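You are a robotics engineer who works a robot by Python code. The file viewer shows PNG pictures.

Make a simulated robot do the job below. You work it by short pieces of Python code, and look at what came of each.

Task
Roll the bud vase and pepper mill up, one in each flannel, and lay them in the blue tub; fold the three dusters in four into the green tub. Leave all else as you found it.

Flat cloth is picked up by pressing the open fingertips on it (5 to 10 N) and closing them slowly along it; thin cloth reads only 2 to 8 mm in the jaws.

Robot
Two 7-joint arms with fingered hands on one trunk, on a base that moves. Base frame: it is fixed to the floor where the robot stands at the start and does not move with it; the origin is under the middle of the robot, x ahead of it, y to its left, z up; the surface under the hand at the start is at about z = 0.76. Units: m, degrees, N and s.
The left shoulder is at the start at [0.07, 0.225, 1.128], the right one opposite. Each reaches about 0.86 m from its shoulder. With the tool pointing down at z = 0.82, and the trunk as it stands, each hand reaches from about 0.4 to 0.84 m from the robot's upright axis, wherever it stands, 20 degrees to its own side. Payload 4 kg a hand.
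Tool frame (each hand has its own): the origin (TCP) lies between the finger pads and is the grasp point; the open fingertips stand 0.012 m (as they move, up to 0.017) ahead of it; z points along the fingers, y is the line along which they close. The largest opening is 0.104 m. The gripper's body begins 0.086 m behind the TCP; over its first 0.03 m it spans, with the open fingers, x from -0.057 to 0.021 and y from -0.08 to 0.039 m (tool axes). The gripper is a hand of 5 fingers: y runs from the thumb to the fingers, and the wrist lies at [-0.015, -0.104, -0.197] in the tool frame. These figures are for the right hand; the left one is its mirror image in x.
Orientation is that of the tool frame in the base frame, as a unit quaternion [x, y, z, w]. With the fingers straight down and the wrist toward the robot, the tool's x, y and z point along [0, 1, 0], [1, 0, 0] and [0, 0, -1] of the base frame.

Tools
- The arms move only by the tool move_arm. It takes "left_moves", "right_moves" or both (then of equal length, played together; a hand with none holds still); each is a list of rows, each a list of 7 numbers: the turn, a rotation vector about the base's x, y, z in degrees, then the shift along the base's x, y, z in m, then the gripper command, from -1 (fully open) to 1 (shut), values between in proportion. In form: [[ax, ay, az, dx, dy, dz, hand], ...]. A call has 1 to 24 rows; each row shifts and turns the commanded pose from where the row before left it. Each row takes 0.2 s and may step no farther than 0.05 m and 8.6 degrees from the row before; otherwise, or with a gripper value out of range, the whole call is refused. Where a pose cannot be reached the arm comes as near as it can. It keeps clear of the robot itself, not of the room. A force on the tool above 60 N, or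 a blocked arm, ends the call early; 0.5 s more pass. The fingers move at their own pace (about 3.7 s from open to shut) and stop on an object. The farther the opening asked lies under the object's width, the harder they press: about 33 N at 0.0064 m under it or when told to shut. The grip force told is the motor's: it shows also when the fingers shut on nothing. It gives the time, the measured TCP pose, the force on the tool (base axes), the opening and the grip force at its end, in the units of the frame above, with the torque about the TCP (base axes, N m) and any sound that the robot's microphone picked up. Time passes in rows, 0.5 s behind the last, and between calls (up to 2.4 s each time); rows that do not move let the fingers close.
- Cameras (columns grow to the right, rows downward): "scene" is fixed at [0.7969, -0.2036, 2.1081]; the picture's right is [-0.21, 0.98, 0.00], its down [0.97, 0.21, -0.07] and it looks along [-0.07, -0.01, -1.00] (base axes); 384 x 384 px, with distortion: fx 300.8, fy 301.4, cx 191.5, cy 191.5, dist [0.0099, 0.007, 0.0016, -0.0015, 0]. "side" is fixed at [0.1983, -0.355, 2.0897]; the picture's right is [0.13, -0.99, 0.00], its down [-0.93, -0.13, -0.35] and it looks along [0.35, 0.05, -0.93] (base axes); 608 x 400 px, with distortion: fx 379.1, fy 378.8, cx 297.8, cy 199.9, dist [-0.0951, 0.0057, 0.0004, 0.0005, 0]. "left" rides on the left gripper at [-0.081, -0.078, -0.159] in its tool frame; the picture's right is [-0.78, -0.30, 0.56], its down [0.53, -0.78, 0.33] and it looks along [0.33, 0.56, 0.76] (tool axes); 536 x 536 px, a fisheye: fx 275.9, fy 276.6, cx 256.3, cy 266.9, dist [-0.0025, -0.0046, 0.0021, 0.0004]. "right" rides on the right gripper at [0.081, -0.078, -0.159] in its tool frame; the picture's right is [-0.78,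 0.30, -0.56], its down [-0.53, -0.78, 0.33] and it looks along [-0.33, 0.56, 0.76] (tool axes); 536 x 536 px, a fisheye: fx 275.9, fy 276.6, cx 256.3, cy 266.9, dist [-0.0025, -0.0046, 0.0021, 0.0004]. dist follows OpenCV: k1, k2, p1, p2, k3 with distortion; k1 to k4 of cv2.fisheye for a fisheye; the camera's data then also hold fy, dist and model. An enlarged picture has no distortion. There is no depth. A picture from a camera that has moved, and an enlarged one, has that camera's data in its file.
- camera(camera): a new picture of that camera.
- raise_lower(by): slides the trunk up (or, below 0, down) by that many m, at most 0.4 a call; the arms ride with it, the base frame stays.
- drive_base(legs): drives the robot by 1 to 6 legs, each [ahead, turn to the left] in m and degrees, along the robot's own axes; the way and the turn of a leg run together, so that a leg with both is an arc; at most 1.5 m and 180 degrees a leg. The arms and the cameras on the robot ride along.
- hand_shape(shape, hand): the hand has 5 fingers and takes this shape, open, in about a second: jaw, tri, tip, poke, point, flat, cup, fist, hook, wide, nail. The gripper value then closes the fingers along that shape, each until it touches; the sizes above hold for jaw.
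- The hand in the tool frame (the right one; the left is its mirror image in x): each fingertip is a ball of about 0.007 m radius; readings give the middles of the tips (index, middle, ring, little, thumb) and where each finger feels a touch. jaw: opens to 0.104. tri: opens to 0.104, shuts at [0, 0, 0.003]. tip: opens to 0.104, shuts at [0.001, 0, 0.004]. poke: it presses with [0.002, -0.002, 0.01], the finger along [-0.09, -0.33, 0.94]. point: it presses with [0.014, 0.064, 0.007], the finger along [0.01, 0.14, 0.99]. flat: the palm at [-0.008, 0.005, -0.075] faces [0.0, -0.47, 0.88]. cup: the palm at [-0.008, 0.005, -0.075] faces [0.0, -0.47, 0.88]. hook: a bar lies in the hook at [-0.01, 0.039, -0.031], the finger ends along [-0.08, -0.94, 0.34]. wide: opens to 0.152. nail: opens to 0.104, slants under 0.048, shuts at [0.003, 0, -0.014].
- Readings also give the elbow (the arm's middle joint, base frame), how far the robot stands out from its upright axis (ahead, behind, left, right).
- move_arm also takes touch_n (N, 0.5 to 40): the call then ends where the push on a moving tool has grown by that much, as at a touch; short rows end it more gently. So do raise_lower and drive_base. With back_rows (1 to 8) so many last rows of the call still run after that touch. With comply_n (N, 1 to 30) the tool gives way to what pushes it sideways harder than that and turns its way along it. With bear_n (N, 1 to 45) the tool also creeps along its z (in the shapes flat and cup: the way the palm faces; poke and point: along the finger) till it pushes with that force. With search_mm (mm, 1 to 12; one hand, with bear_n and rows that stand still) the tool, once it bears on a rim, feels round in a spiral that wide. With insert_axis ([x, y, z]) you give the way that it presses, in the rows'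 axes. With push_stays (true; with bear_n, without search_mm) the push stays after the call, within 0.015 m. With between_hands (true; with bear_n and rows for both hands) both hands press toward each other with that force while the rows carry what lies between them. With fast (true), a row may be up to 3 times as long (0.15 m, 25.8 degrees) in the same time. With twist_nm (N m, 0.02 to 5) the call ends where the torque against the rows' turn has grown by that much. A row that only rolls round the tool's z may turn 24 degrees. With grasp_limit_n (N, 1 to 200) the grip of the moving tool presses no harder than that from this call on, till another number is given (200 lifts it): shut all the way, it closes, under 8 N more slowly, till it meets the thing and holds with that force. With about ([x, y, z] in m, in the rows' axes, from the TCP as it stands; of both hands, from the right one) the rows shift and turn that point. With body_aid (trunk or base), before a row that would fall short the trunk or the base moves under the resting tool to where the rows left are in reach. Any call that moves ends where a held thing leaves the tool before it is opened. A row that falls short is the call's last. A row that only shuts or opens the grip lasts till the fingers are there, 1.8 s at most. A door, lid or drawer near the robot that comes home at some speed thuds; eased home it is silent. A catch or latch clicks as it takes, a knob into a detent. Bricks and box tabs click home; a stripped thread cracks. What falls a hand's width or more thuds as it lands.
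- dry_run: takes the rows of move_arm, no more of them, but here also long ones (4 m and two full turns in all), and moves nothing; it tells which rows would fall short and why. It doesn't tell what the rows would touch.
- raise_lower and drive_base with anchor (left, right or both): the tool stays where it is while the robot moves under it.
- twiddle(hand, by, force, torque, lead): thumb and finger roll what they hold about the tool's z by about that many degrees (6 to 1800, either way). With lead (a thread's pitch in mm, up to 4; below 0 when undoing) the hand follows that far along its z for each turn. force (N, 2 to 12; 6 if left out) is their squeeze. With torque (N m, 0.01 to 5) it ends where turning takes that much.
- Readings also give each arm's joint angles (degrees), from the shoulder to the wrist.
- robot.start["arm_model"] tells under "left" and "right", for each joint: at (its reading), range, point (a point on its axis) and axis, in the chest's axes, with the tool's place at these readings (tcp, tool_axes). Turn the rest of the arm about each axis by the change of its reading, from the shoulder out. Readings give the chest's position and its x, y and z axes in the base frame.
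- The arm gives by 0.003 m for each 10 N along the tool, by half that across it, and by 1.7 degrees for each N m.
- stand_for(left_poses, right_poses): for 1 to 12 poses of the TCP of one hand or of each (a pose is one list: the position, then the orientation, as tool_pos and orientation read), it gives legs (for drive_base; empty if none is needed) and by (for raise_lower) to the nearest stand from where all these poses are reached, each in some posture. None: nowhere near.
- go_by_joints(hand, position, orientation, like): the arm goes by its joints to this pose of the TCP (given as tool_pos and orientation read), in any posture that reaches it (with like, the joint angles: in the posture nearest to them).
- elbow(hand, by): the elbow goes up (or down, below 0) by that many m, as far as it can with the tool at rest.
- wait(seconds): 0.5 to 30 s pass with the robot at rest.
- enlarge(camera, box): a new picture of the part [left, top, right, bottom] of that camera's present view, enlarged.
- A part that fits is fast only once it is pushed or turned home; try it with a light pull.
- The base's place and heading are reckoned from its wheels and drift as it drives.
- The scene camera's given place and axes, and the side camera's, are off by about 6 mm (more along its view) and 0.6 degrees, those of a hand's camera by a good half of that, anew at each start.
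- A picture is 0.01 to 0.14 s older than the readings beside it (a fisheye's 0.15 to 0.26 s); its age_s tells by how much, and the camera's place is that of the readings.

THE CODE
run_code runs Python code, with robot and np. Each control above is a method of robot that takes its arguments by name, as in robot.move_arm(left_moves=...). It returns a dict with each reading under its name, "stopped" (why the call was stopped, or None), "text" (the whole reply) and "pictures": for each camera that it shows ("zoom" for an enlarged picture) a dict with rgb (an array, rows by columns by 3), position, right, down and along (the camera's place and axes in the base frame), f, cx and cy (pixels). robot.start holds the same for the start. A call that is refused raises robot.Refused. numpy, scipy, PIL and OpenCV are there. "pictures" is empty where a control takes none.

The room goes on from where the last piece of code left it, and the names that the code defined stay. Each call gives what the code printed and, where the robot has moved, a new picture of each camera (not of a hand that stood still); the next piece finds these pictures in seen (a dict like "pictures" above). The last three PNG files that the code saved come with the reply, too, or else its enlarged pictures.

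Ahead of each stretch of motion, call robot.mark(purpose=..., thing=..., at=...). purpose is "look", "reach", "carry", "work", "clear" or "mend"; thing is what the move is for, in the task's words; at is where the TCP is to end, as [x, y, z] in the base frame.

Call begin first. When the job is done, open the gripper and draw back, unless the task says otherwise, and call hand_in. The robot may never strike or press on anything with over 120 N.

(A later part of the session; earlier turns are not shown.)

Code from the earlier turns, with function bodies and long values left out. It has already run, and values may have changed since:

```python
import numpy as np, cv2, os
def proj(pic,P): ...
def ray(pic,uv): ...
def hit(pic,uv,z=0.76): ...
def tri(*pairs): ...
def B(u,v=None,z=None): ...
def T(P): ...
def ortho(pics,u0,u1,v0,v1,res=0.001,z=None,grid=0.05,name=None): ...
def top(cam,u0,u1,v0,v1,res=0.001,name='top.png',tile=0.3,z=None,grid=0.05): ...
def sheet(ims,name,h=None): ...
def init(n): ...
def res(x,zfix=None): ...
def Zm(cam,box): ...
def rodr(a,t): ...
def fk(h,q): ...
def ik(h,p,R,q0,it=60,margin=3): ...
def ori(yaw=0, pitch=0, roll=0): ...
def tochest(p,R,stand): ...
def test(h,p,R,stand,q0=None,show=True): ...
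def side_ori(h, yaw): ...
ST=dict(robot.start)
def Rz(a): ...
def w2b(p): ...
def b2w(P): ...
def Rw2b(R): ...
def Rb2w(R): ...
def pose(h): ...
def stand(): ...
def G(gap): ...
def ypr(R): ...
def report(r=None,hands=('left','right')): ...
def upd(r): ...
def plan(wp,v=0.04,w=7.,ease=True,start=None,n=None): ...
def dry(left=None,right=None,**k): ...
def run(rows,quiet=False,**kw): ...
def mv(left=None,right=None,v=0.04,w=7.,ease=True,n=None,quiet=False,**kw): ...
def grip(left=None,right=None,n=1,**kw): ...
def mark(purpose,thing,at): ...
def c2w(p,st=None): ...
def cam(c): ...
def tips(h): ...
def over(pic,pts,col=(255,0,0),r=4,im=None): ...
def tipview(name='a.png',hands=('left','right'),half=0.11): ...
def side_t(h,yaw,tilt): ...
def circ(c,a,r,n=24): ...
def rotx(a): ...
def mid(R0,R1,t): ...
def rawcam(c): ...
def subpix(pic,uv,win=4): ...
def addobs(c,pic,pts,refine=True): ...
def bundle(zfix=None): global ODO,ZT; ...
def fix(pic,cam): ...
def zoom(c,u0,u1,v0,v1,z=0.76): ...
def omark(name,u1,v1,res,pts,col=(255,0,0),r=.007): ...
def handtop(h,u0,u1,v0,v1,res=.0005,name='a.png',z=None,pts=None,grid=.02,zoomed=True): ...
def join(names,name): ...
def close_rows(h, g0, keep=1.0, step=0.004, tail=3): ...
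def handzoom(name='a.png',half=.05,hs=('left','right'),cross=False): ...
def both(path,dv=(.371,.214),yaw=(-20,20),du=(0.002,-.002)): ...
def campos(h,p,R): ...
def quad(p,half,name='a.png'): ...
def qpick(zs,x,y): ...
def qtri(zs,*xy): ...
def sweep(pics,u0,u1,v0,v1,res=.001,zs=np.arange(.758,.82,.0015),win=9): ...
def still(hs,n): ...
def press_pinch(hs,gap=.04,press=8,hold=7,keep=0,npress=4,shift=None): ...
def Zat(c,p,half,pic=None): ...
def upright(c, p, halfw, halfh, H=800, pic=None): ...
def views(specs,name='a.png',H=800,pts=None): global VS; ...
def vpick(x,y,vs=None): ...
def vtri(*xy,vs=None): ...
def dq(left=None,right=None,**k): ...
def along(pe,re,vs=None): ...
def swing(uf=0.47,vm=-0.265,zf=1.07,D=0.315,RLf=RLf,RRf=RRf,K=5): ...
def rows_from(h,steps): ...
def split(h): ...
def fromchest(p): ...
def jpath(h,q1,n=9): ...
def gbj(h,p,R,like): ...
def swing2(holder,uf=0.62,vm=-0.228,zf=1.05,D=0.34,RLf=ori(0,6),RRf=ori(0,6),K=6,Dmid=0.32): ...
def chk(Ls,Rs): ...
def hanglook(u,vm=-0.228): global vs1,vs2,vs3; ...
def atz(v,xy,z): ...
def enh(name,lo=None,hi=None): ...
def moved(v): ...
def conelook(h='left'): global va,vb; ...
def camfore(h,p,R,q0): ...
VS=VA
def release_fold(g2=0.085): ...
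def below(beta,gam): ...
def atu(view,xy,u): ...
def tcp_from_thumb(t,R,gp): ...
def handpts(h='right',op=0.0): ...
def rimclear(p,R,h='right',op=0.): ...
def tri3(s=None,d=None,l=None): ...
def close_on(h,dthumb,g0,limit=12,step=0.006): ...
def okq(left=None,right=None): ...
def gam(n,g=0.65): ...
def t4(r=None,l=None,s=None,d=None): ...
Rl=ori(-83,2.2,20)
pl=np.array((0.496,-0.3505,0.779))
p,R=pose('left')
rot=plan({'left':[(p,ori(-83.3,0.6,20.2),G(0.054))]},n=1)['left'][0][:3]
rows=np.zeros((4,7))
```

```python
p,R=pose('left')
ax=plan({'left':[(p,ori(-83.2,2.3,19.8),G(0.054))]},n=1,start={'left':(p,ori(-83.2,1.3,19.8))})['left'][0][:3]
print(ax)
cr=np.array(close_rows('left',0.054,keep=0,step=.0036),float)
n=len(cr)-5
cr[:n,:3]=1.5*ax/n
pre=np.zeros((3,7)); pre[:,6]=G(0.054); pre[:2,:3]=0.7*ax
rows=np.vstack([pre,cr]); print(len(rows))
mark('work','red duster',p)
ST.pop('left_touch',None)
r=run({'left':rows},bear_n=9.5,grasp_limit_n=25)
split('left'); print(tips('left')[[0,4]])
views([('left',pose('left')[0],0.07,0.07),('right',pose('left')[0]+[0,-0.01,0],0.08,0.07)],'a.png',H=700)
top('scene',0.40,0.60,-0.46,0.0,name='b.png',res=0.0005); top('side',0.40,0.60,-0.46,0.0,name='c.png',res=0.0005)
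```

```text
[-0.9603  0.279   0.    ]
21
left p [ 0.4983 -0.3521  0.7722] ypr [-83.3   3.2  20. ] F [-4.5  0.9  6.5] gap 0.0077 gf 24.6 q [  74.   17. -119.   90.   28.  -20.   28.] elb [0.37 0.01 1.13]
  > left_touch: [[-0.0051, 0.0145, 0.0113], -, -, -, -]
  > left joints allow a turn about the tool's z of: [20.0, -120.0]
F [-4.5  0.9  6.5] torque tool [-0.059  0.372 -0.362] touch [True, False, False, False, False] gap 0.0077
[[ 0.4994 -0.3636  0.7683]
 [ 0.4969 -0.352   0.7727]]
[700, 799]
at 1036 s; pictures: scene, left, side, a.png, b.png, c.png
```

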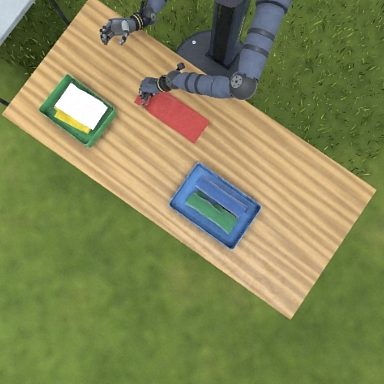

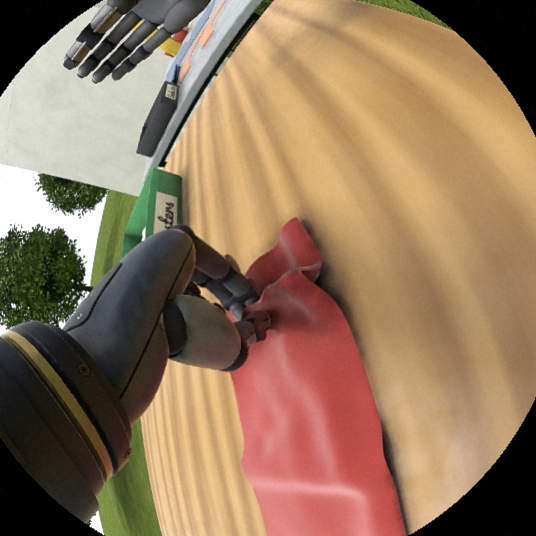

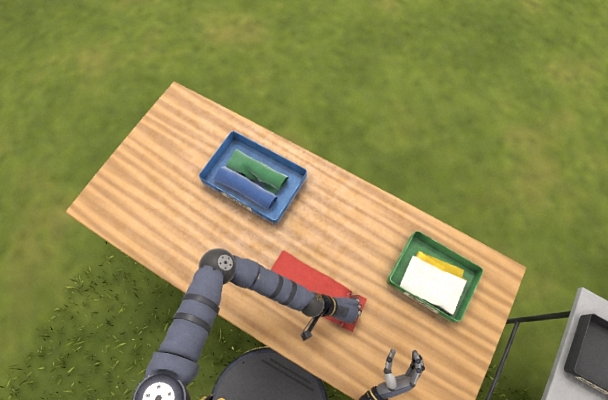

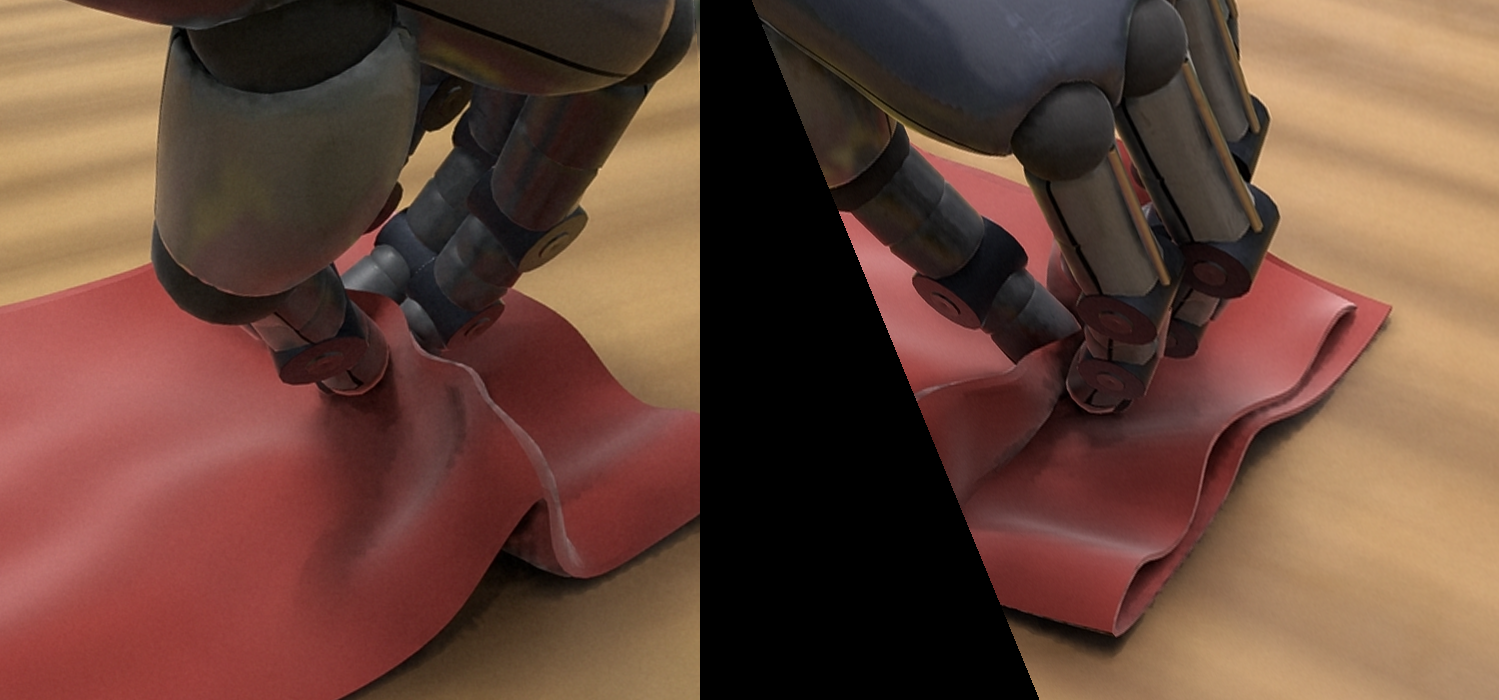

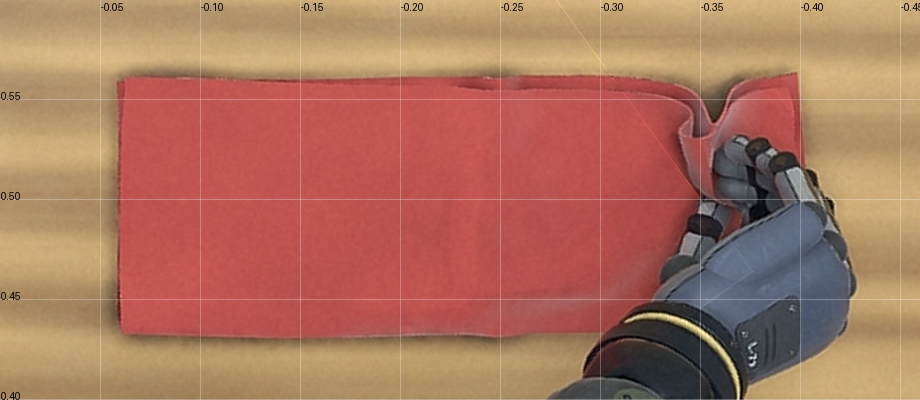

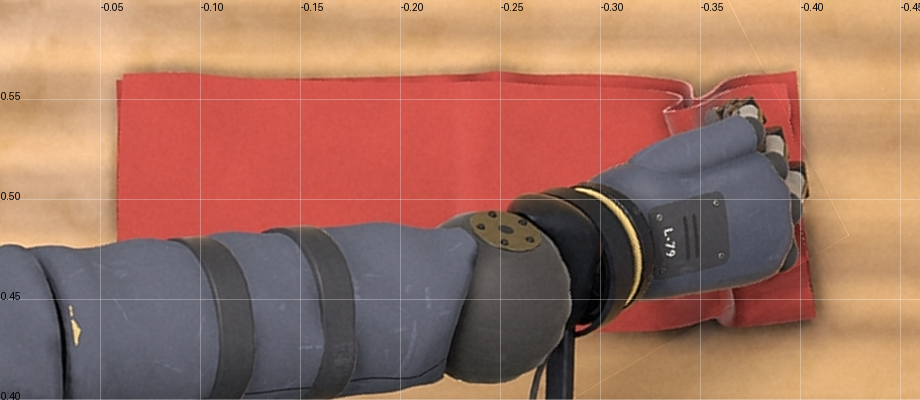

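```python
p,R=pose('left')
Lw=[(p+[0,0,0.012],ori(-83,5,20),1),(p+[0.001,-0.003,0.04],ori(-85,28,20),1),(np.array((0.502,-0.364,0.853)),ori(-87,64,20),1)]
print(camfore('left',Lw[-1][0],Lw[-1][1],np.array(ST['left_joint angles'])))
if dq(Lw,None):
    mark('work','red duster',Lw[-1][0])
    r=run({'left':[[0,0,0,0,0,0.001,1]]*2},quiet=True)
    r=mv(left=Lw,v=0.012,w=6)
    c=pose('left')[0]+[0,-0.02,-0.03]
    views([('right',c,0.09,0.07),('left',c,0.08,0.08)],'a.png',H=700); VA=list(VS)
    views([('side',c,0.09,0.09),('scene',c,0.09,0.09)],'b.png',H=700); VB=list(VS)
```

```text
(0.106, array([ 32.,  25., -70.,  73.,   4.,  42.,  27.]), 0.0)
11 rows: every row is in reach
left p [ 0.5007 -0.3623  0.8487] ypr [-86.9  63.4  19.6] F [-3.2  2.  -1.4] gap 0.0000 gf 11.3 q [ 37.  26. -79.  73.  15.  42.  20.] elb [0.25 0.05 0.99]
  > left joints allow a turn about the tool's z of: [160.0, -80.0]
[899, 700]
[700, 700]
at 1040 s; pictures: scene, left, side, a.png, b.png
```

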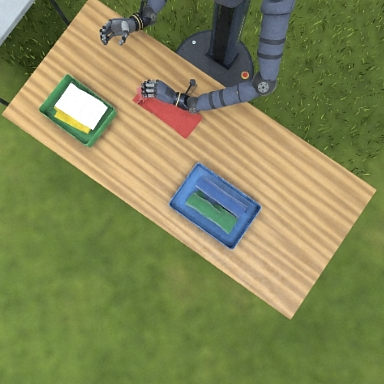

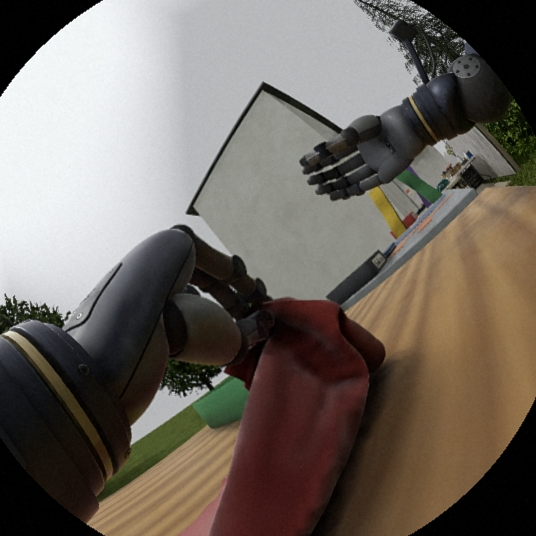

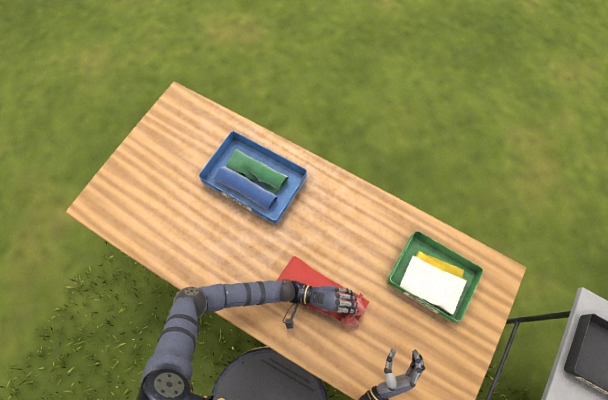

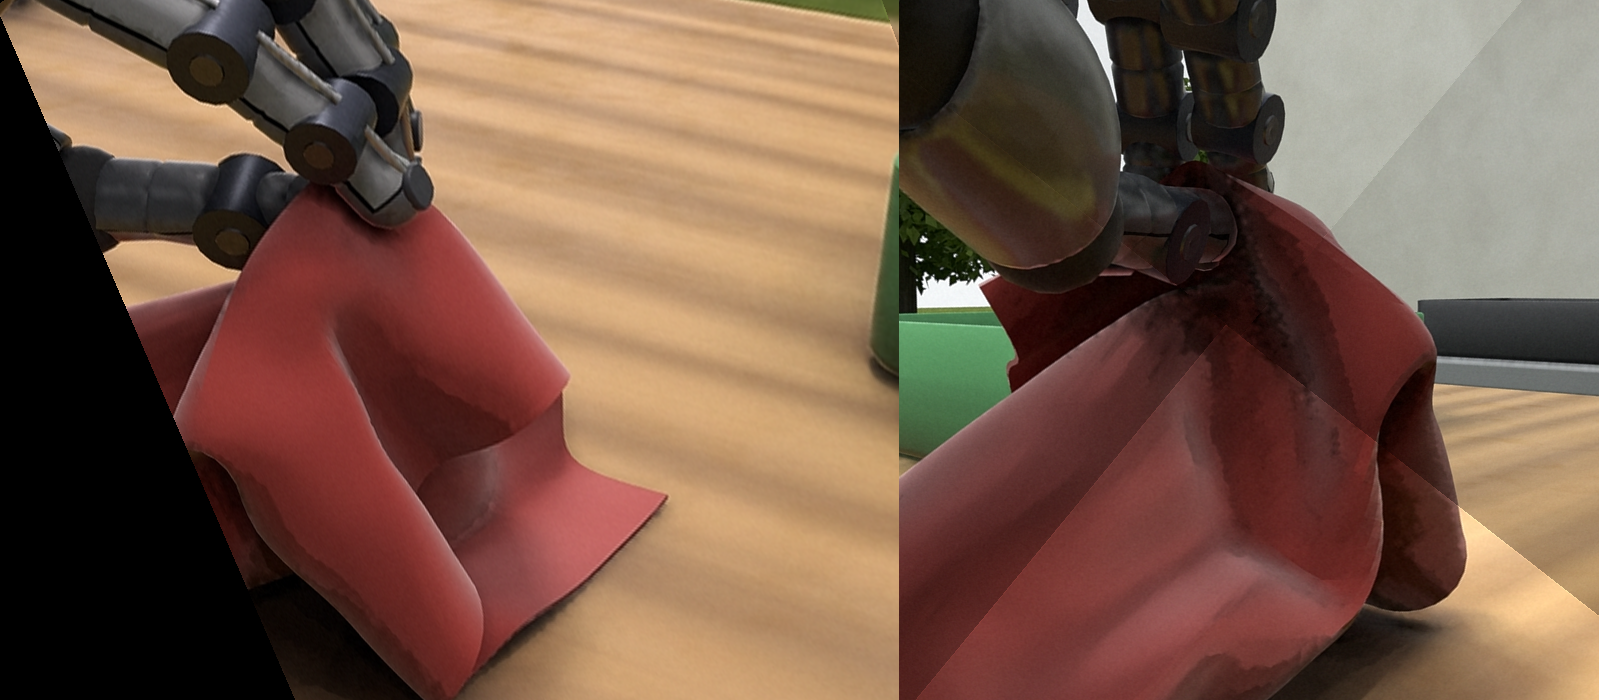

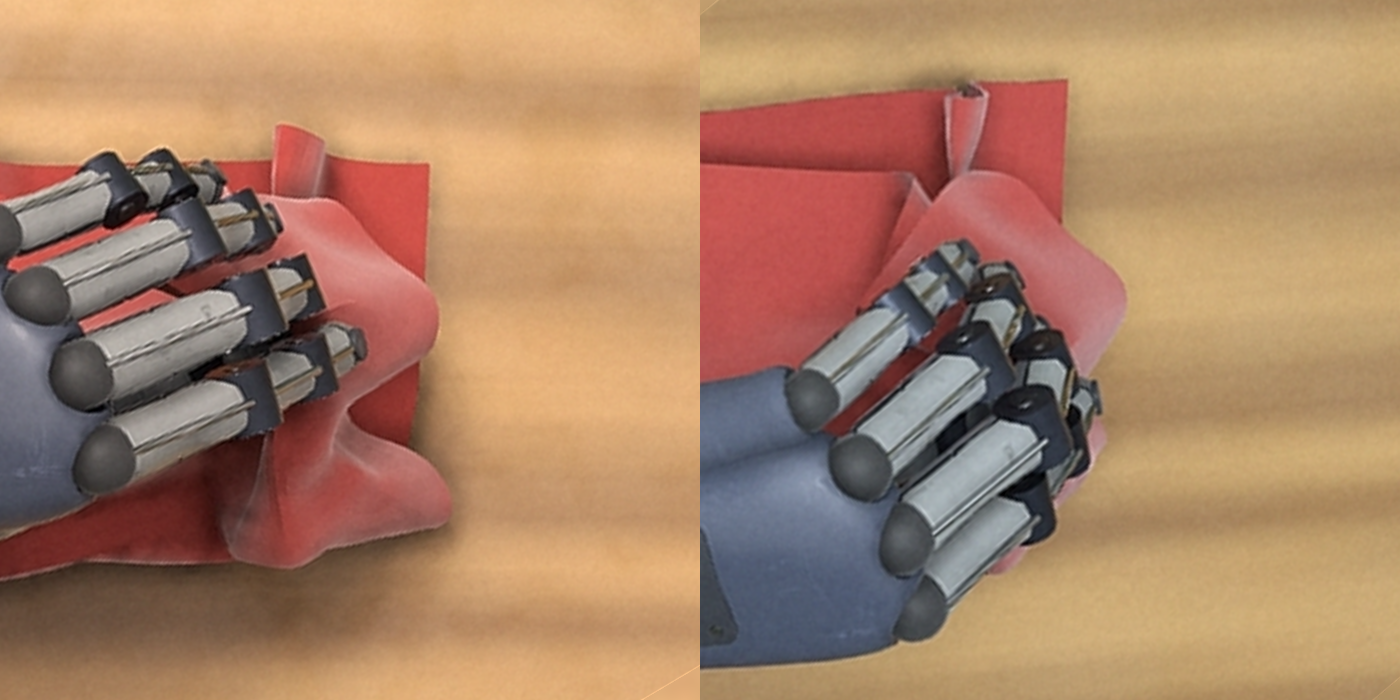

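```python
top('scene',0.38,0.62,-0.46,-0.04,name='a.png',res=0.0004); top('side',0.38,0.62,-0.46,-0.04,name='b.png',res=0.0004)
views([('right',(0.50,-0.37,0.785),0.10,0.06),('left',(0.48,-0.30,0.79),0.10,0.07)],'c.png',H=550); VA=list(VS)
```

```text
[916, 785]
at 1040 s; pictures: a.png, b.png, c.png
```

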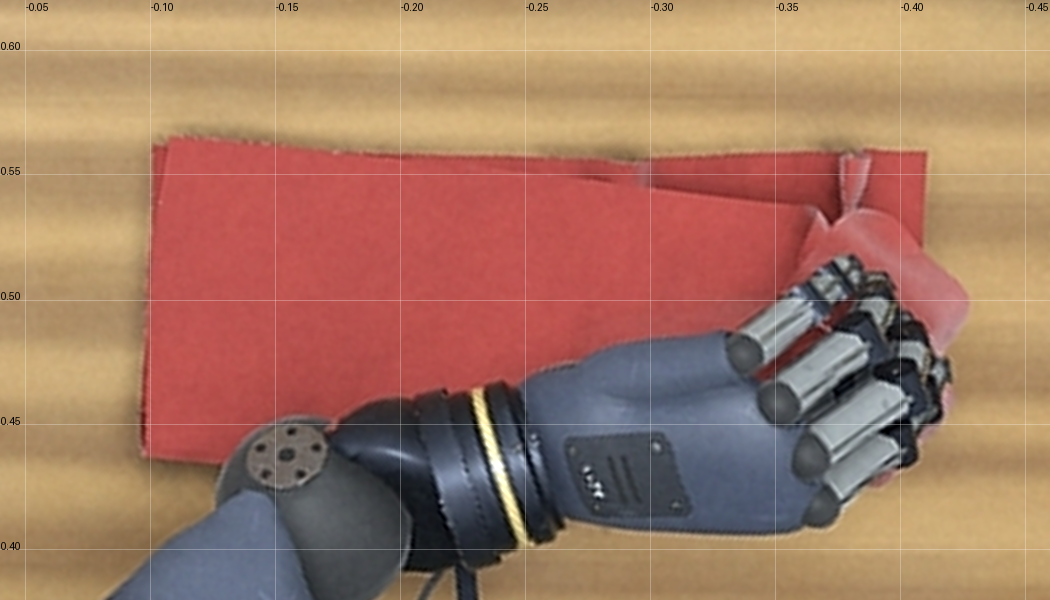

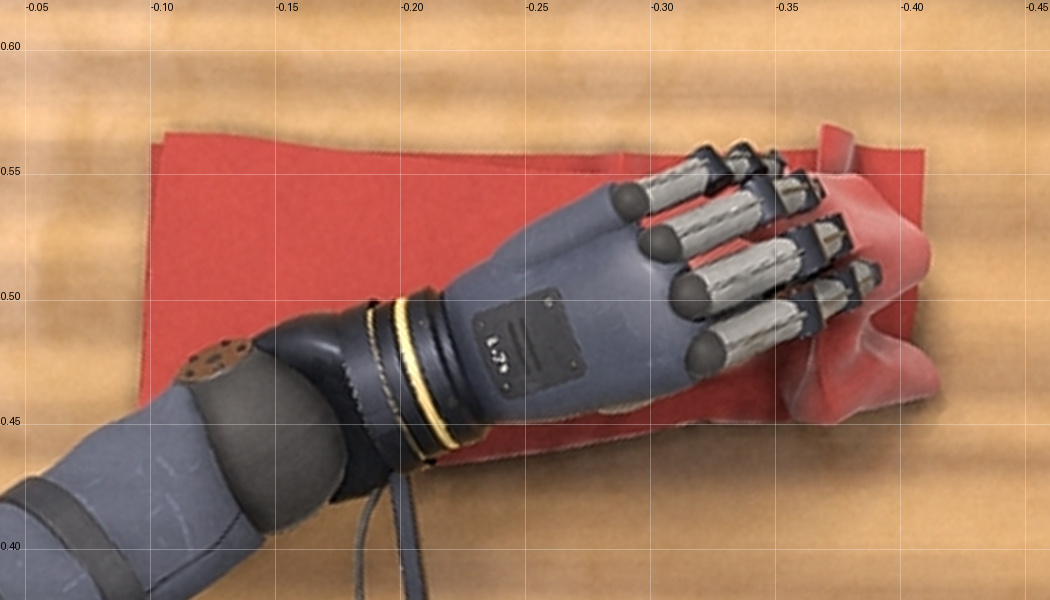

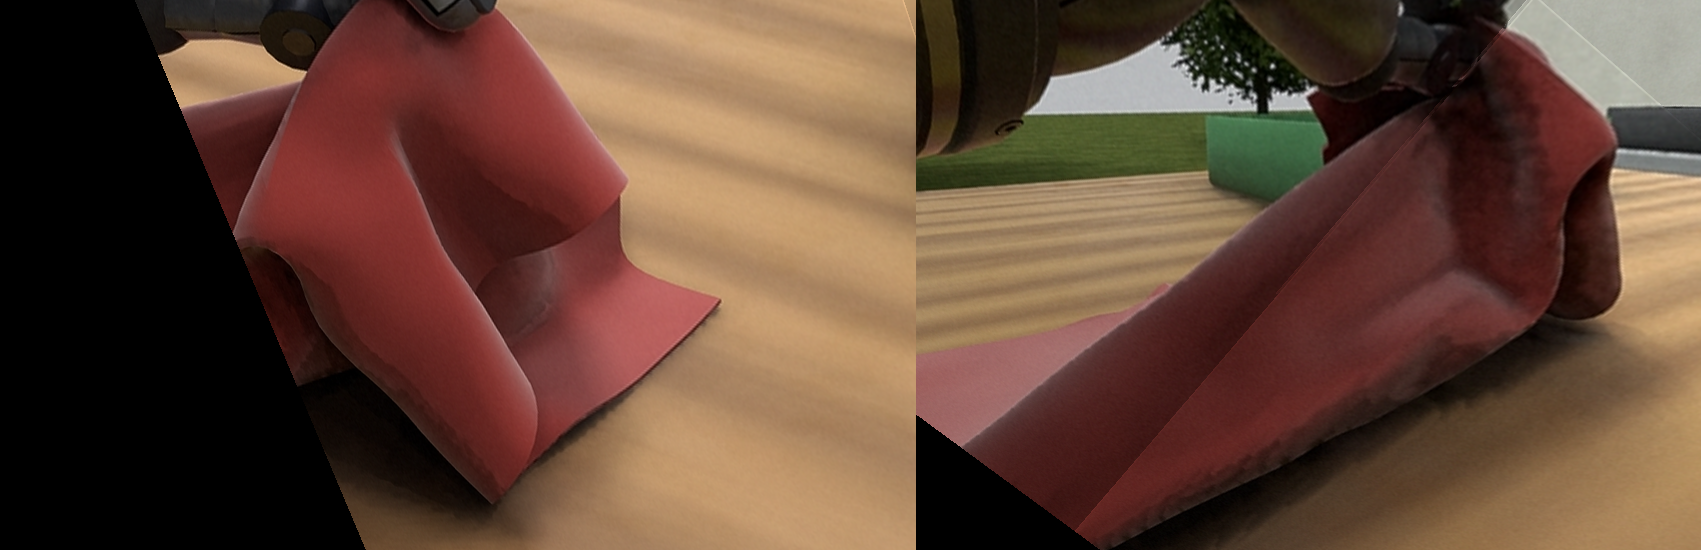

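```python
print('arch top'); vtri((240,238),(1612,143),vs=VA)
print('corner low'); vtri((497,502),(1592,318),vs=VA)
print('corner outer'); vtri((537,420),(1620,280),vs=VA)
print(tips('left'), campos('left',*pose('left')))
for az,tilt in ((0,0),(25,40),(90,20)):
    print(az,tilt); print(side_t('right',az,tilt).round(2))
```

```text
arch top
[ 0.4409 -0.3616  0.8224] [0.0004 0.0004]
corner low
[ 0.4641 -0.4033  0.762 ] [0.0001 0.0001]
corner outer
[ 0.4643 -0.4104  0.7791] [0.0054 0.0054]
[[ 0.4962 -0.3739  0.8558]
 [ 0.5105 -0.3632  0.8522]
 [ 0.5265 -0.3528  0.8534]
 [ 0.5349 -0.3393  0.8631]
 [ 0.4985 -0.364   0.8475]] [ 0.3635 -0.2249  0.8338]
0 0
[[ 0.  0.  1.]
 [ 0. -1.  0.]
 [ 1.  0.  0.]]
25 40
[[ 0.58  0.42  0.69]
 [ 0.27 -0.91  0.32]
 [ 0.77  0.   -0.64]]
90 20
[[ 0.    1.    0.  ]
 [ 0.34 -0.    0.94]
 [ 0.94  0.   -0.34]]
at 1040 s; pictures: none, as the robot has not moved
```

```python
Lw=[(np.array((0.500,-0.360,0.833)),ori(-86,46,20),1),(np.array((0.498,-0.356,0.817)),ori(-84,26,20),1),(np.array((0.497,-0.354,0.803)),ori(-83,8,20),1)]
if dq(Lw,None):
    mark('mend','red duster',Lw[-1][0])
    r=mv(left=Lw,v=0.012,w=6.5)
    top('scene',0.38,0.62,-0.46,-0.04,name='a.png',res=0.0004); top('side',0.38,0.62,-0.46,-0.04,name='b.png',res=0.0004)
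    views([('right',(0.50,-0.37,0.785),0.10,0.06),('left',(0.48,-0.36,0.78),0.08,0.06)],'c.png',H=550); VA=list(VS)
```

```text
10 rows: every row is in reach
left p [ 0.4973 -0.3534  0.8022] ypr [-83.2   8.2  20.1] F [-1.7  1.  -1.4] gap 0.0000 gf 11.0 q [  73.   22. -115.   95.   24.  -19.   29.] elb [0.36 0.03 1.13]
  > left joints allow a turn about the tool's z of: [30.0, -120.0]
[916, 733]
at 1043 s; pictures: scene, left, side, a.png, b.png, c.png
```

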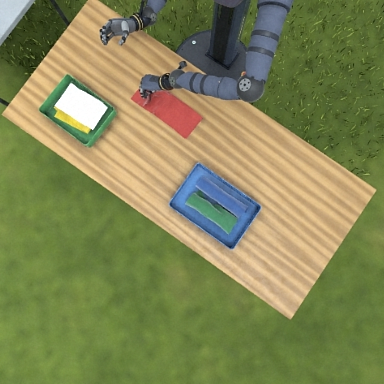

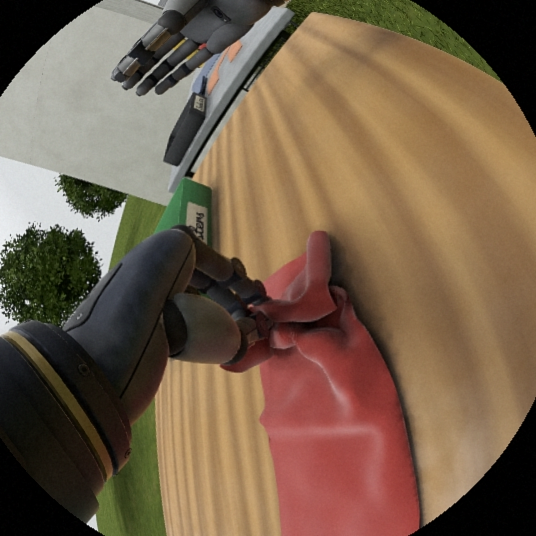

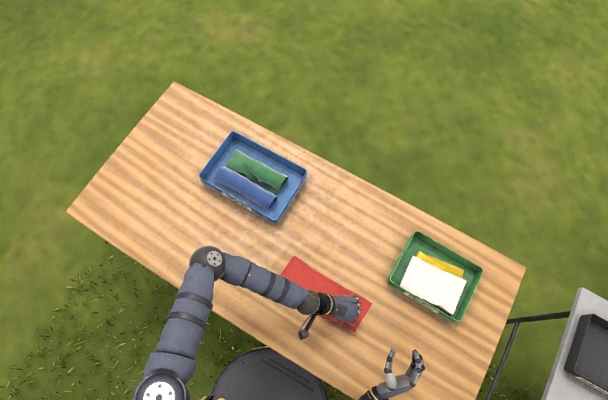

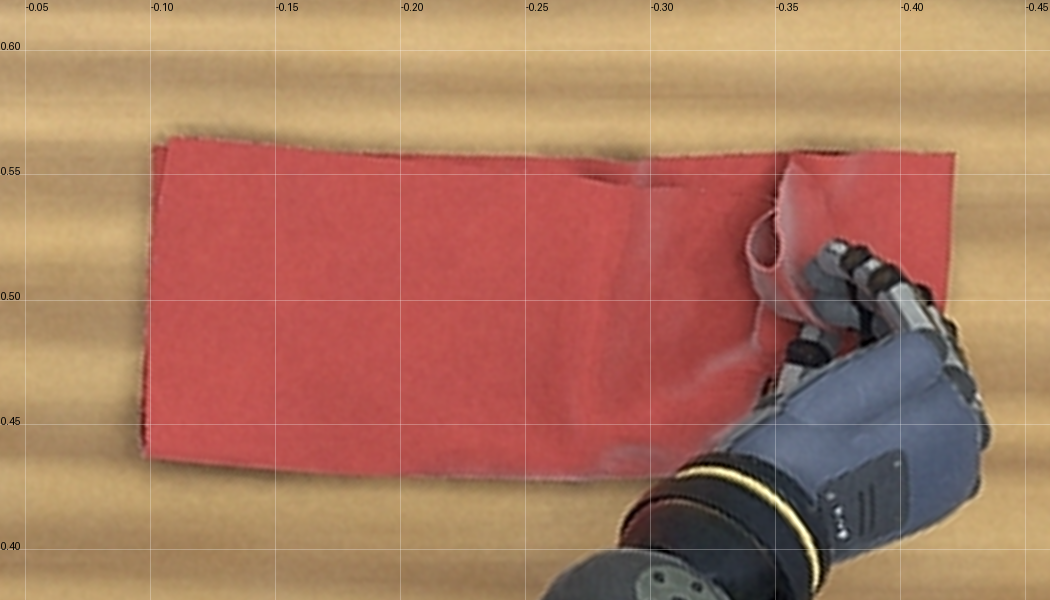

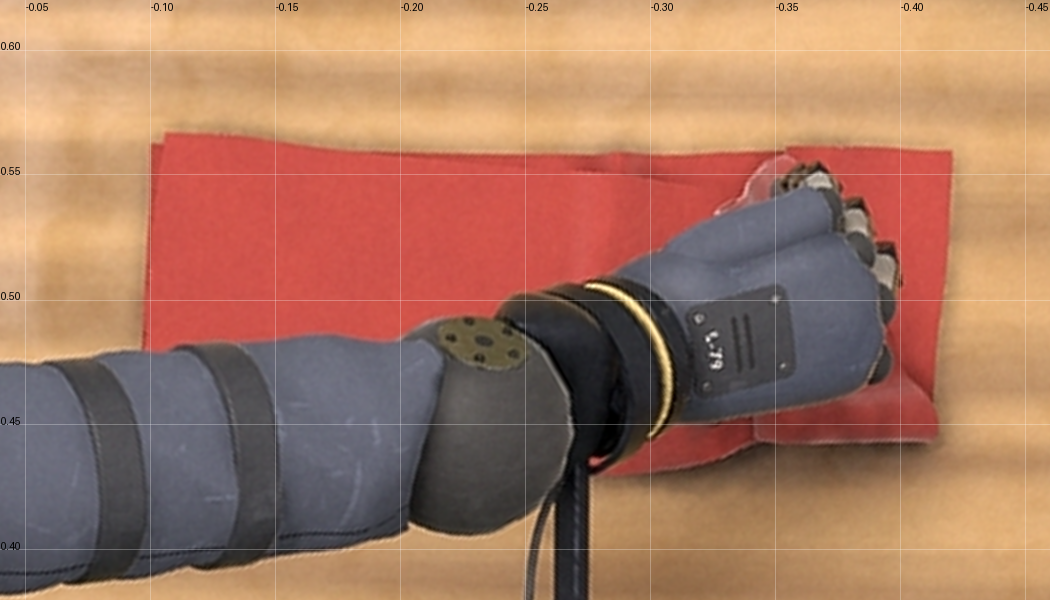

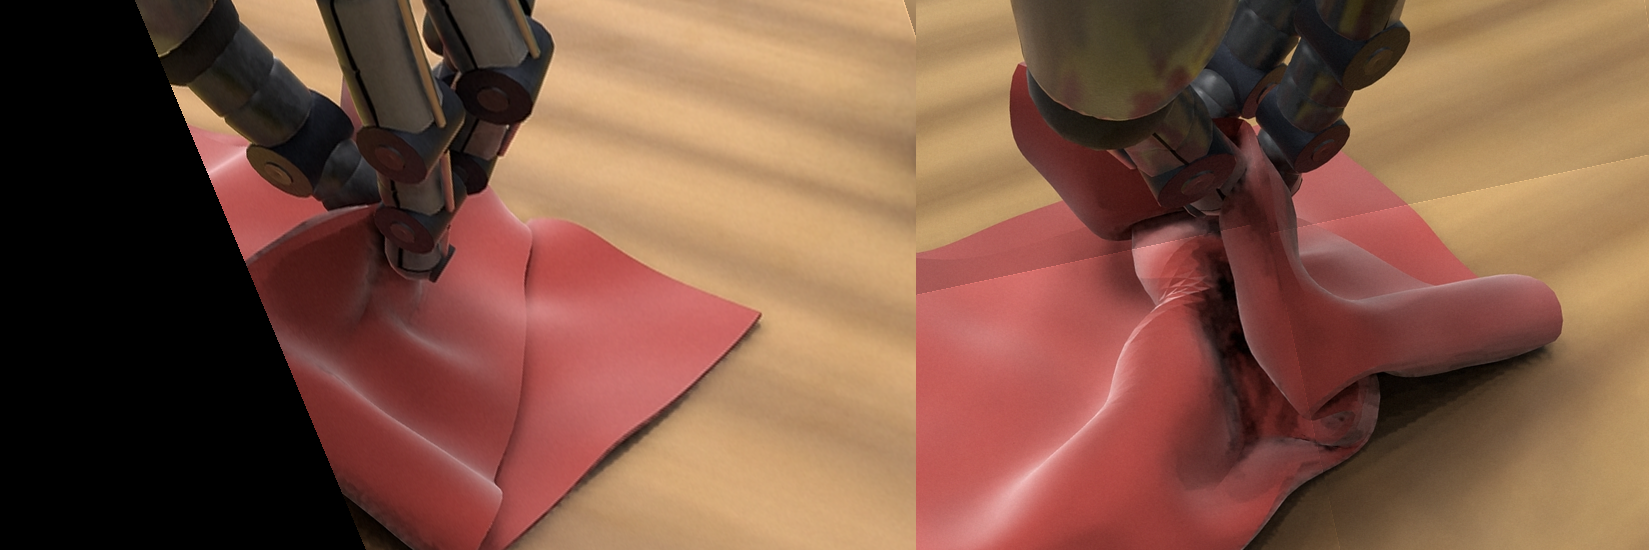

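```python
pL,RL=pose('left'); pR,RR=pose('right')
Rc=ori(0,2,16); Rq=side_t('right',90,20)
La=[(pL+[0,0,0.001],RL,G(0.016)),(pL+[0,0.002,0.006],RL,G(0.028)),(pL+[0,0.003,0.03],RL,G(0.03))]
Lb=[(np.array((0.485,-0.355,0.862)),mid(RL,Rc,0.2),G(0.036)),(np.array((0.46,-0.372,0.865)),mid(RL,Rc,0.65),G(0.036)),(np.array((0.445,-0.39,0.835)),Rc,G(0.036))]
Rb=[(np.array((0.45,-0.585,0.95)),mid(RR,Rq,0.35),G(0.06)),(np.array((0.46,-0.625,0.92)),mid(RR,Rq,0.8),G(0.06)),(np.array((0.465,-0.63,0.895)),Rq,G(0.06))]
def hdist(pl_,Rl_,pr_,Rr_):
    A=np.vstack([pl_+handpts('left',0.04)@Rl_.T,campos('left',pl_,Rl_)]); B=np.vstack([pr_+handpts('right',0.06)@Rr_.T,campos('right',pr_,Rr_)])
    from scipy.spatial import cKDTree
    return round(float(cKDTree(A).query(B)[0].min()),3), round(float(np.linalg.norm(B-A[-1],axis=1).min()),3), round(float(np.linalg.norm(A-B[-1],axis=1).min()),3)
q=np.array(ST['right_joint angles']); ql=np.array(ST['left_joint angles'])
for (p_,R_,g_),(pl_,Rl_,_) in zip(Rb,Lb):
    c=camfore('right',p_,R_,q); q=c[1]; cl=camfore('left',pl_,Rl_,ql); ql=cl[1]
    print(p_.round(3),c,rimclear(p_,R_,op=0.06)[:2],hdist(pl_,Rl_,p_,R_),cl)
print(okq(La+Lb,[(pR,RR,None)]*3+Rb))
views([('side',(0.45,-0.9,0.76),0.45,0.45)],'a.png',H=500,pts=[np.array((0.346,-0.81,0.76)),np.array((0.05,-0.85,0.76))])
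```

```text
[ 0.45  -0.585  0.95 ] (0.106, array([-34.,  36.,   0., 113.,  41.,  24.,  74.]), 0.0) (np.float64(0.16), np.float64(0.856)) (0.14, 0.243, 0.306) (0.106, array([ 56.,  25., -87., 108.,  25., -51.,  22.]), 0.0)
[ 0.46  -0.625  0.92 ] (0.103, array([-10.,  80., -36.,  98.,  39.,  38.,  99.]), 0.0) (np.float64(0.124), np.float64(0.864)) (0.18, 0.197, 0.305) (0.106, array([ 44.,   9., -80., 106.,   4., -89.,  48.]), 0.0)
[ 0.465 -0.63   0.895] (0.104, array([ 19.,  79., -60.,  88.,  13.,  42., 123.]), 0.0) (np.float64(0.107), np.float64(0.846)) (0.128, 0.128, 0.249) (0.106, array([  33.,   -7.,  -72.,   90.,  -13., -105.,   59.]), 0.0)
(True, '16 rows: every row is in reach')
[500]
at 1043 s; pictures: scene, side, a.png
```

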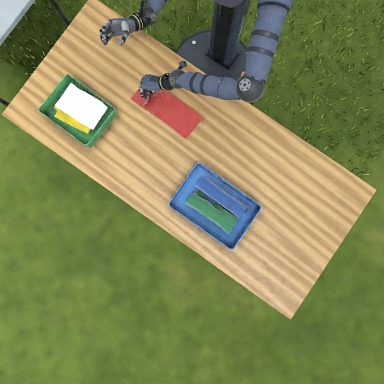

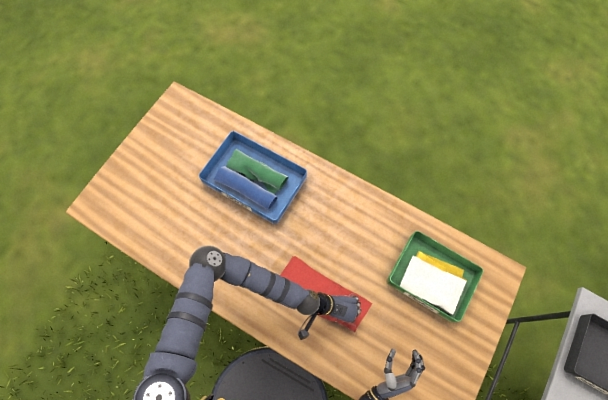

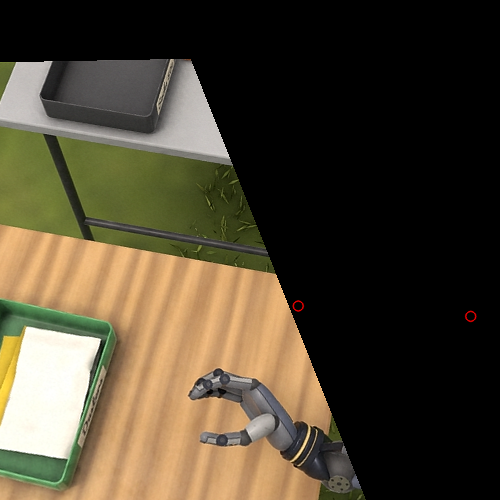

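```python
Rc=ori(-12,2,14); Rq=side_t('right',75,20)
Lb=[(np.array((0.487,-0.352,0.862)),mid(RL,Rc,0.2),G(0.036)),(np.array((0.46,-0.37,0.865)),mid(RL,Rc,0.65),G(0.036)),(np.array((0.445,-0.39,0.835)),Rc,G(0.036))]
Rb=[(np.array((0.445,-0.575,0.95)),mid(RR,Rq,0.35),G(0.06)),(np.array((0.445,-0.605,0.92)),mid(RR,Rq,0.8),G(0.06)),(np.array((0.445,-0.615,0.895)),Rq,G(0.06))]
q=np.array(ST['right_joint angles']); ql=np.array(ST['left_joint angles'])
for (p_,R_,g_),(pl_,Rl_,_) in zip(Rb,Lb):
    c=camfore('right',p_,R_,q); q=c[1]; cl=camfore('left',pl_,Rl_,ql); ql=cl[1]
    print(c,hdist(pl_,Rl_,p_,R_),cl)
if dq(La+Lb,[(pR,RR,None)]*3+Rb):
    mark('mend','red duster',Lb[-1][0])
    r=mv(left=La,n=7,quiet=True)
    r=mv(left=Lb,right=Rb,v=0.03,w=7)
    top('scene',0.38,0.62,-0.48,-0.06,name='a.png',res=0.0004); top('side',0.38,0.62,-0.48,-0.06,name='b.png',res=0.0004)
    views([('right',(0.48,-0.40,0.785),0.10,0.07),('left',(0.47,-0.38,0.78),0.09,0.07)],'c.png',H=600); VA=list(VS)
```

```text
(0.106, array([-35.,  27.,   2., 117.,  41.,  20.,  68.]), 0.0) (0.132, 0.239, 0.296) (0.106, array([ 58.,  26., -88., 107.,  28., -48.,  19.]), 0.0)
(0.106, array([-39.,  67.,  -4., 111.,  50.,  24.,  81.]), 0.0) (0.157, 0.192, 0.283) (0.106, array([ 46.,  13., -80., 108.,   8., -82.,  44.]), 0.0)
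(0.106, array([-14.,  83., -36., 104.,  49.,  30.,  89.]), 0.0) (0.132, 0.132, 0.233) (0.106, array([ 37.,  -1., -77.,  96.,  -4., -98.,  57.]), 0.0)
14 rows: every row is in reach
left p [ 0.4444 -0.3901  0.8349] ypr [-11.9   1.7  14.2] F [ 0.2 -0.   0.8] gap 0.0359 gf 0.1 q [ 57.   1. -96.  96.  16. -96.  78.] elb [ 0.34 -0.09  1.05]
right p [ 0.4451 -0.6158  0.8949] ypr [-14.8  -0.1  70.3] F [-3.9  0.2  0.8] gap 0.0590 gf 0.3 q [-28.  77. -16. 104.  34.  26. 100.] elb [ 0.07 -0.85  1.15]
  > left joints allow a turn about the tool's z of: [160.0, -50.0]
  > right joints allow a turn about the tool's z of: [70.0, -350.0]
[857, 771]
at 1049 s; pictures: scene, right, left, side, a.png, b.png, c.png
```

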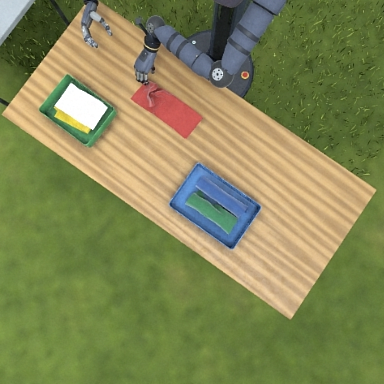

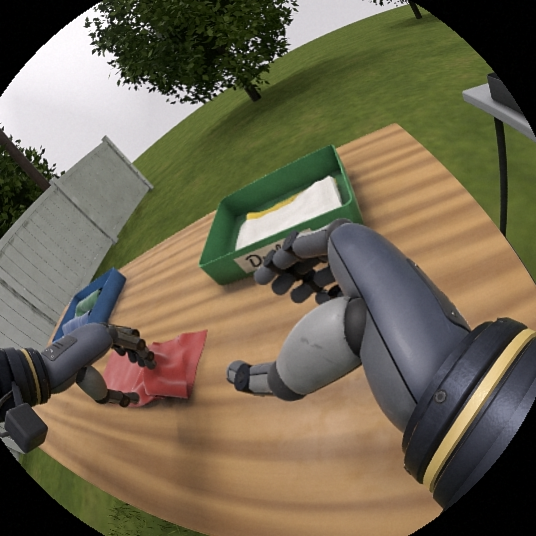

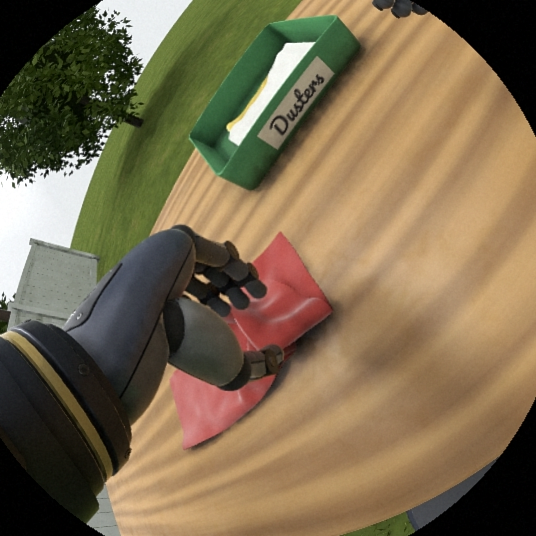

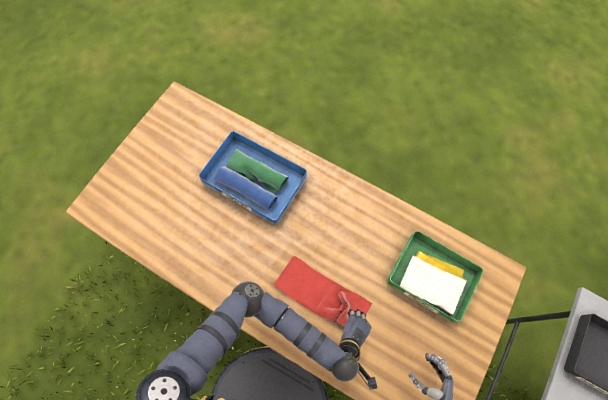

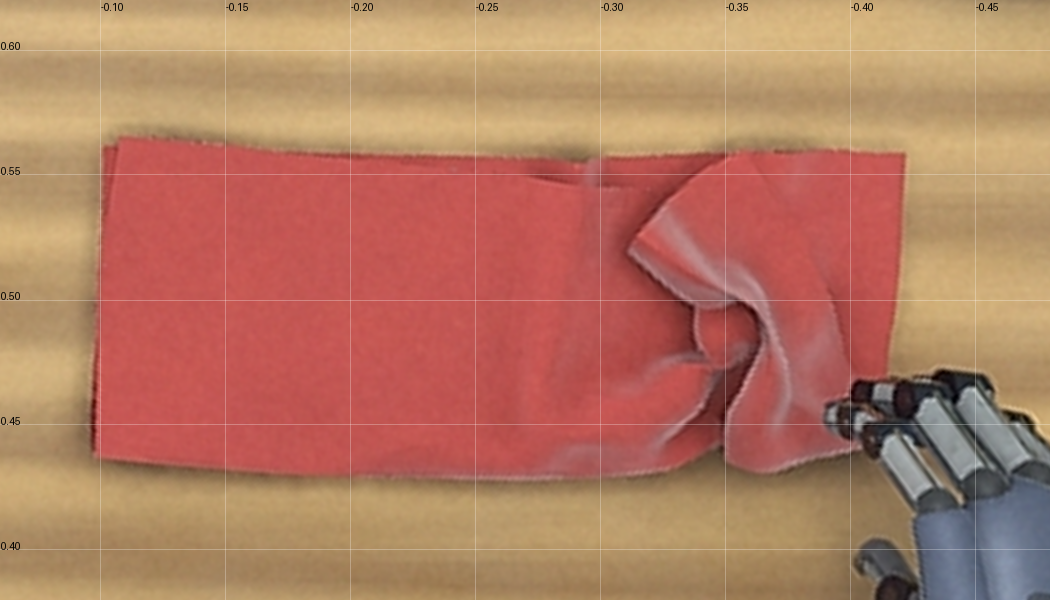

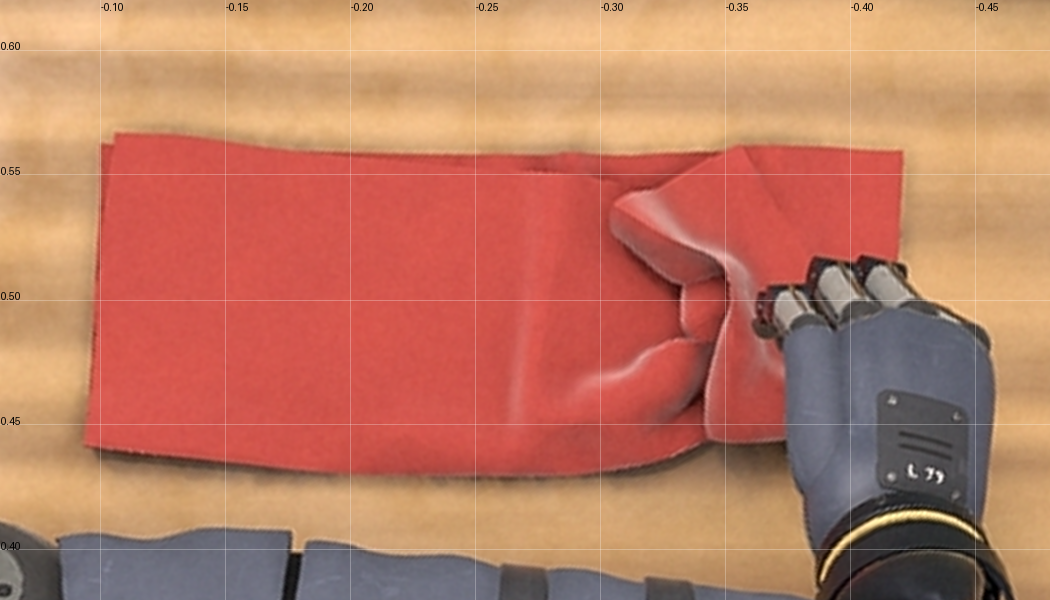

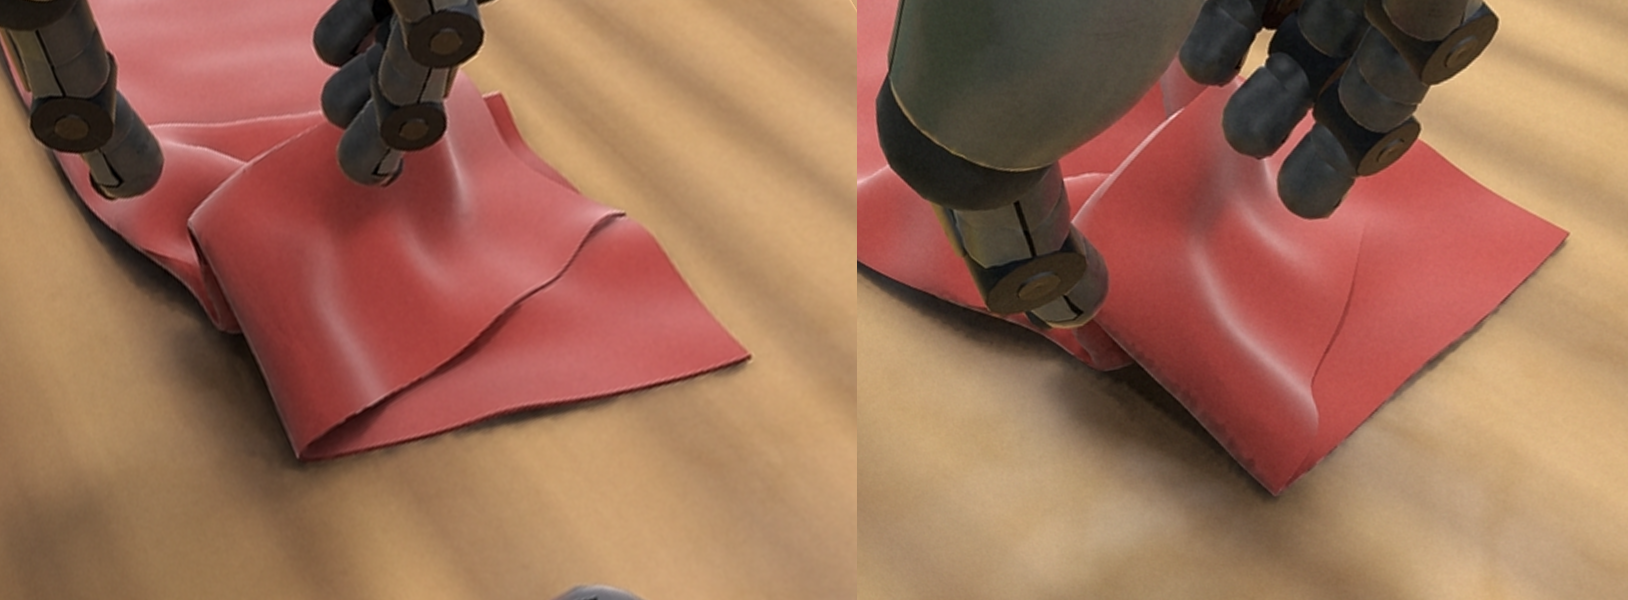

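```python
vtri((298,458),(1279,493),vs=VA)
along([(272,395),(245,340),(218,285),(190,228)],[(1279,493),(1200,428),(1135,362),(1085,310)],vs=VA)
print('top end edge'); along([(345,420),(420,378),(520,303),(575,255),(624,214)],[(1300,470),(1318,420),(1312,385),(1350,305),(1364,228)],vs=VA)
print('bottom far corner'); vtri((750,357),(1568,233),vs=VA)
print(tips('left'))
```

```text
[ 0.4425 -0.413   0.7612] [0.0014 0.0014]
(272, 395) [ 0.4389 -0.4046  0.7734] [0. 0.]
(245, 340) [ 0.4388 -0.3876  0.7776] [0.0001 0.0001]
(218, 285) [ 0.4367 -0.3768  0.7871] [0.0001 0.0001]
(190, 228) [ 0.4337 -0.3677  0.7984] [0.0001 0.0001]
top end edge
(345, 420) [ 0.4532 -0.4128  0.7673] [0. 0.]
(420, 378) [ 0.4794 -0.3975  0.7608] [0.0005 0.0005]
(520, 303) [ 0.5129 -0.384   0.764 ] [0.0001 0.0001]
(575, 255) [ 0.5293 -0.3761  0.7641] [0.0054 0.0054]
(624, 214) [ 0.5382 -0.3745  0.7664] [0.0135 0.0135]
bottom far corner
[ 0.5592 -0.4206  0.759 ] [0.0013 0.0013]
[[ 0.4683 -0.3995  0.8307]
 [ 0.4707 -0.3836  0.8347]
 [ 0.4755 -0.3689  0.8422]
 [ 0.478  -0.3587  0.8569]
 [ 0.4189 -0.3841  0.8305]]
at 1049 s; pictures: none, as the robot has not moved
```

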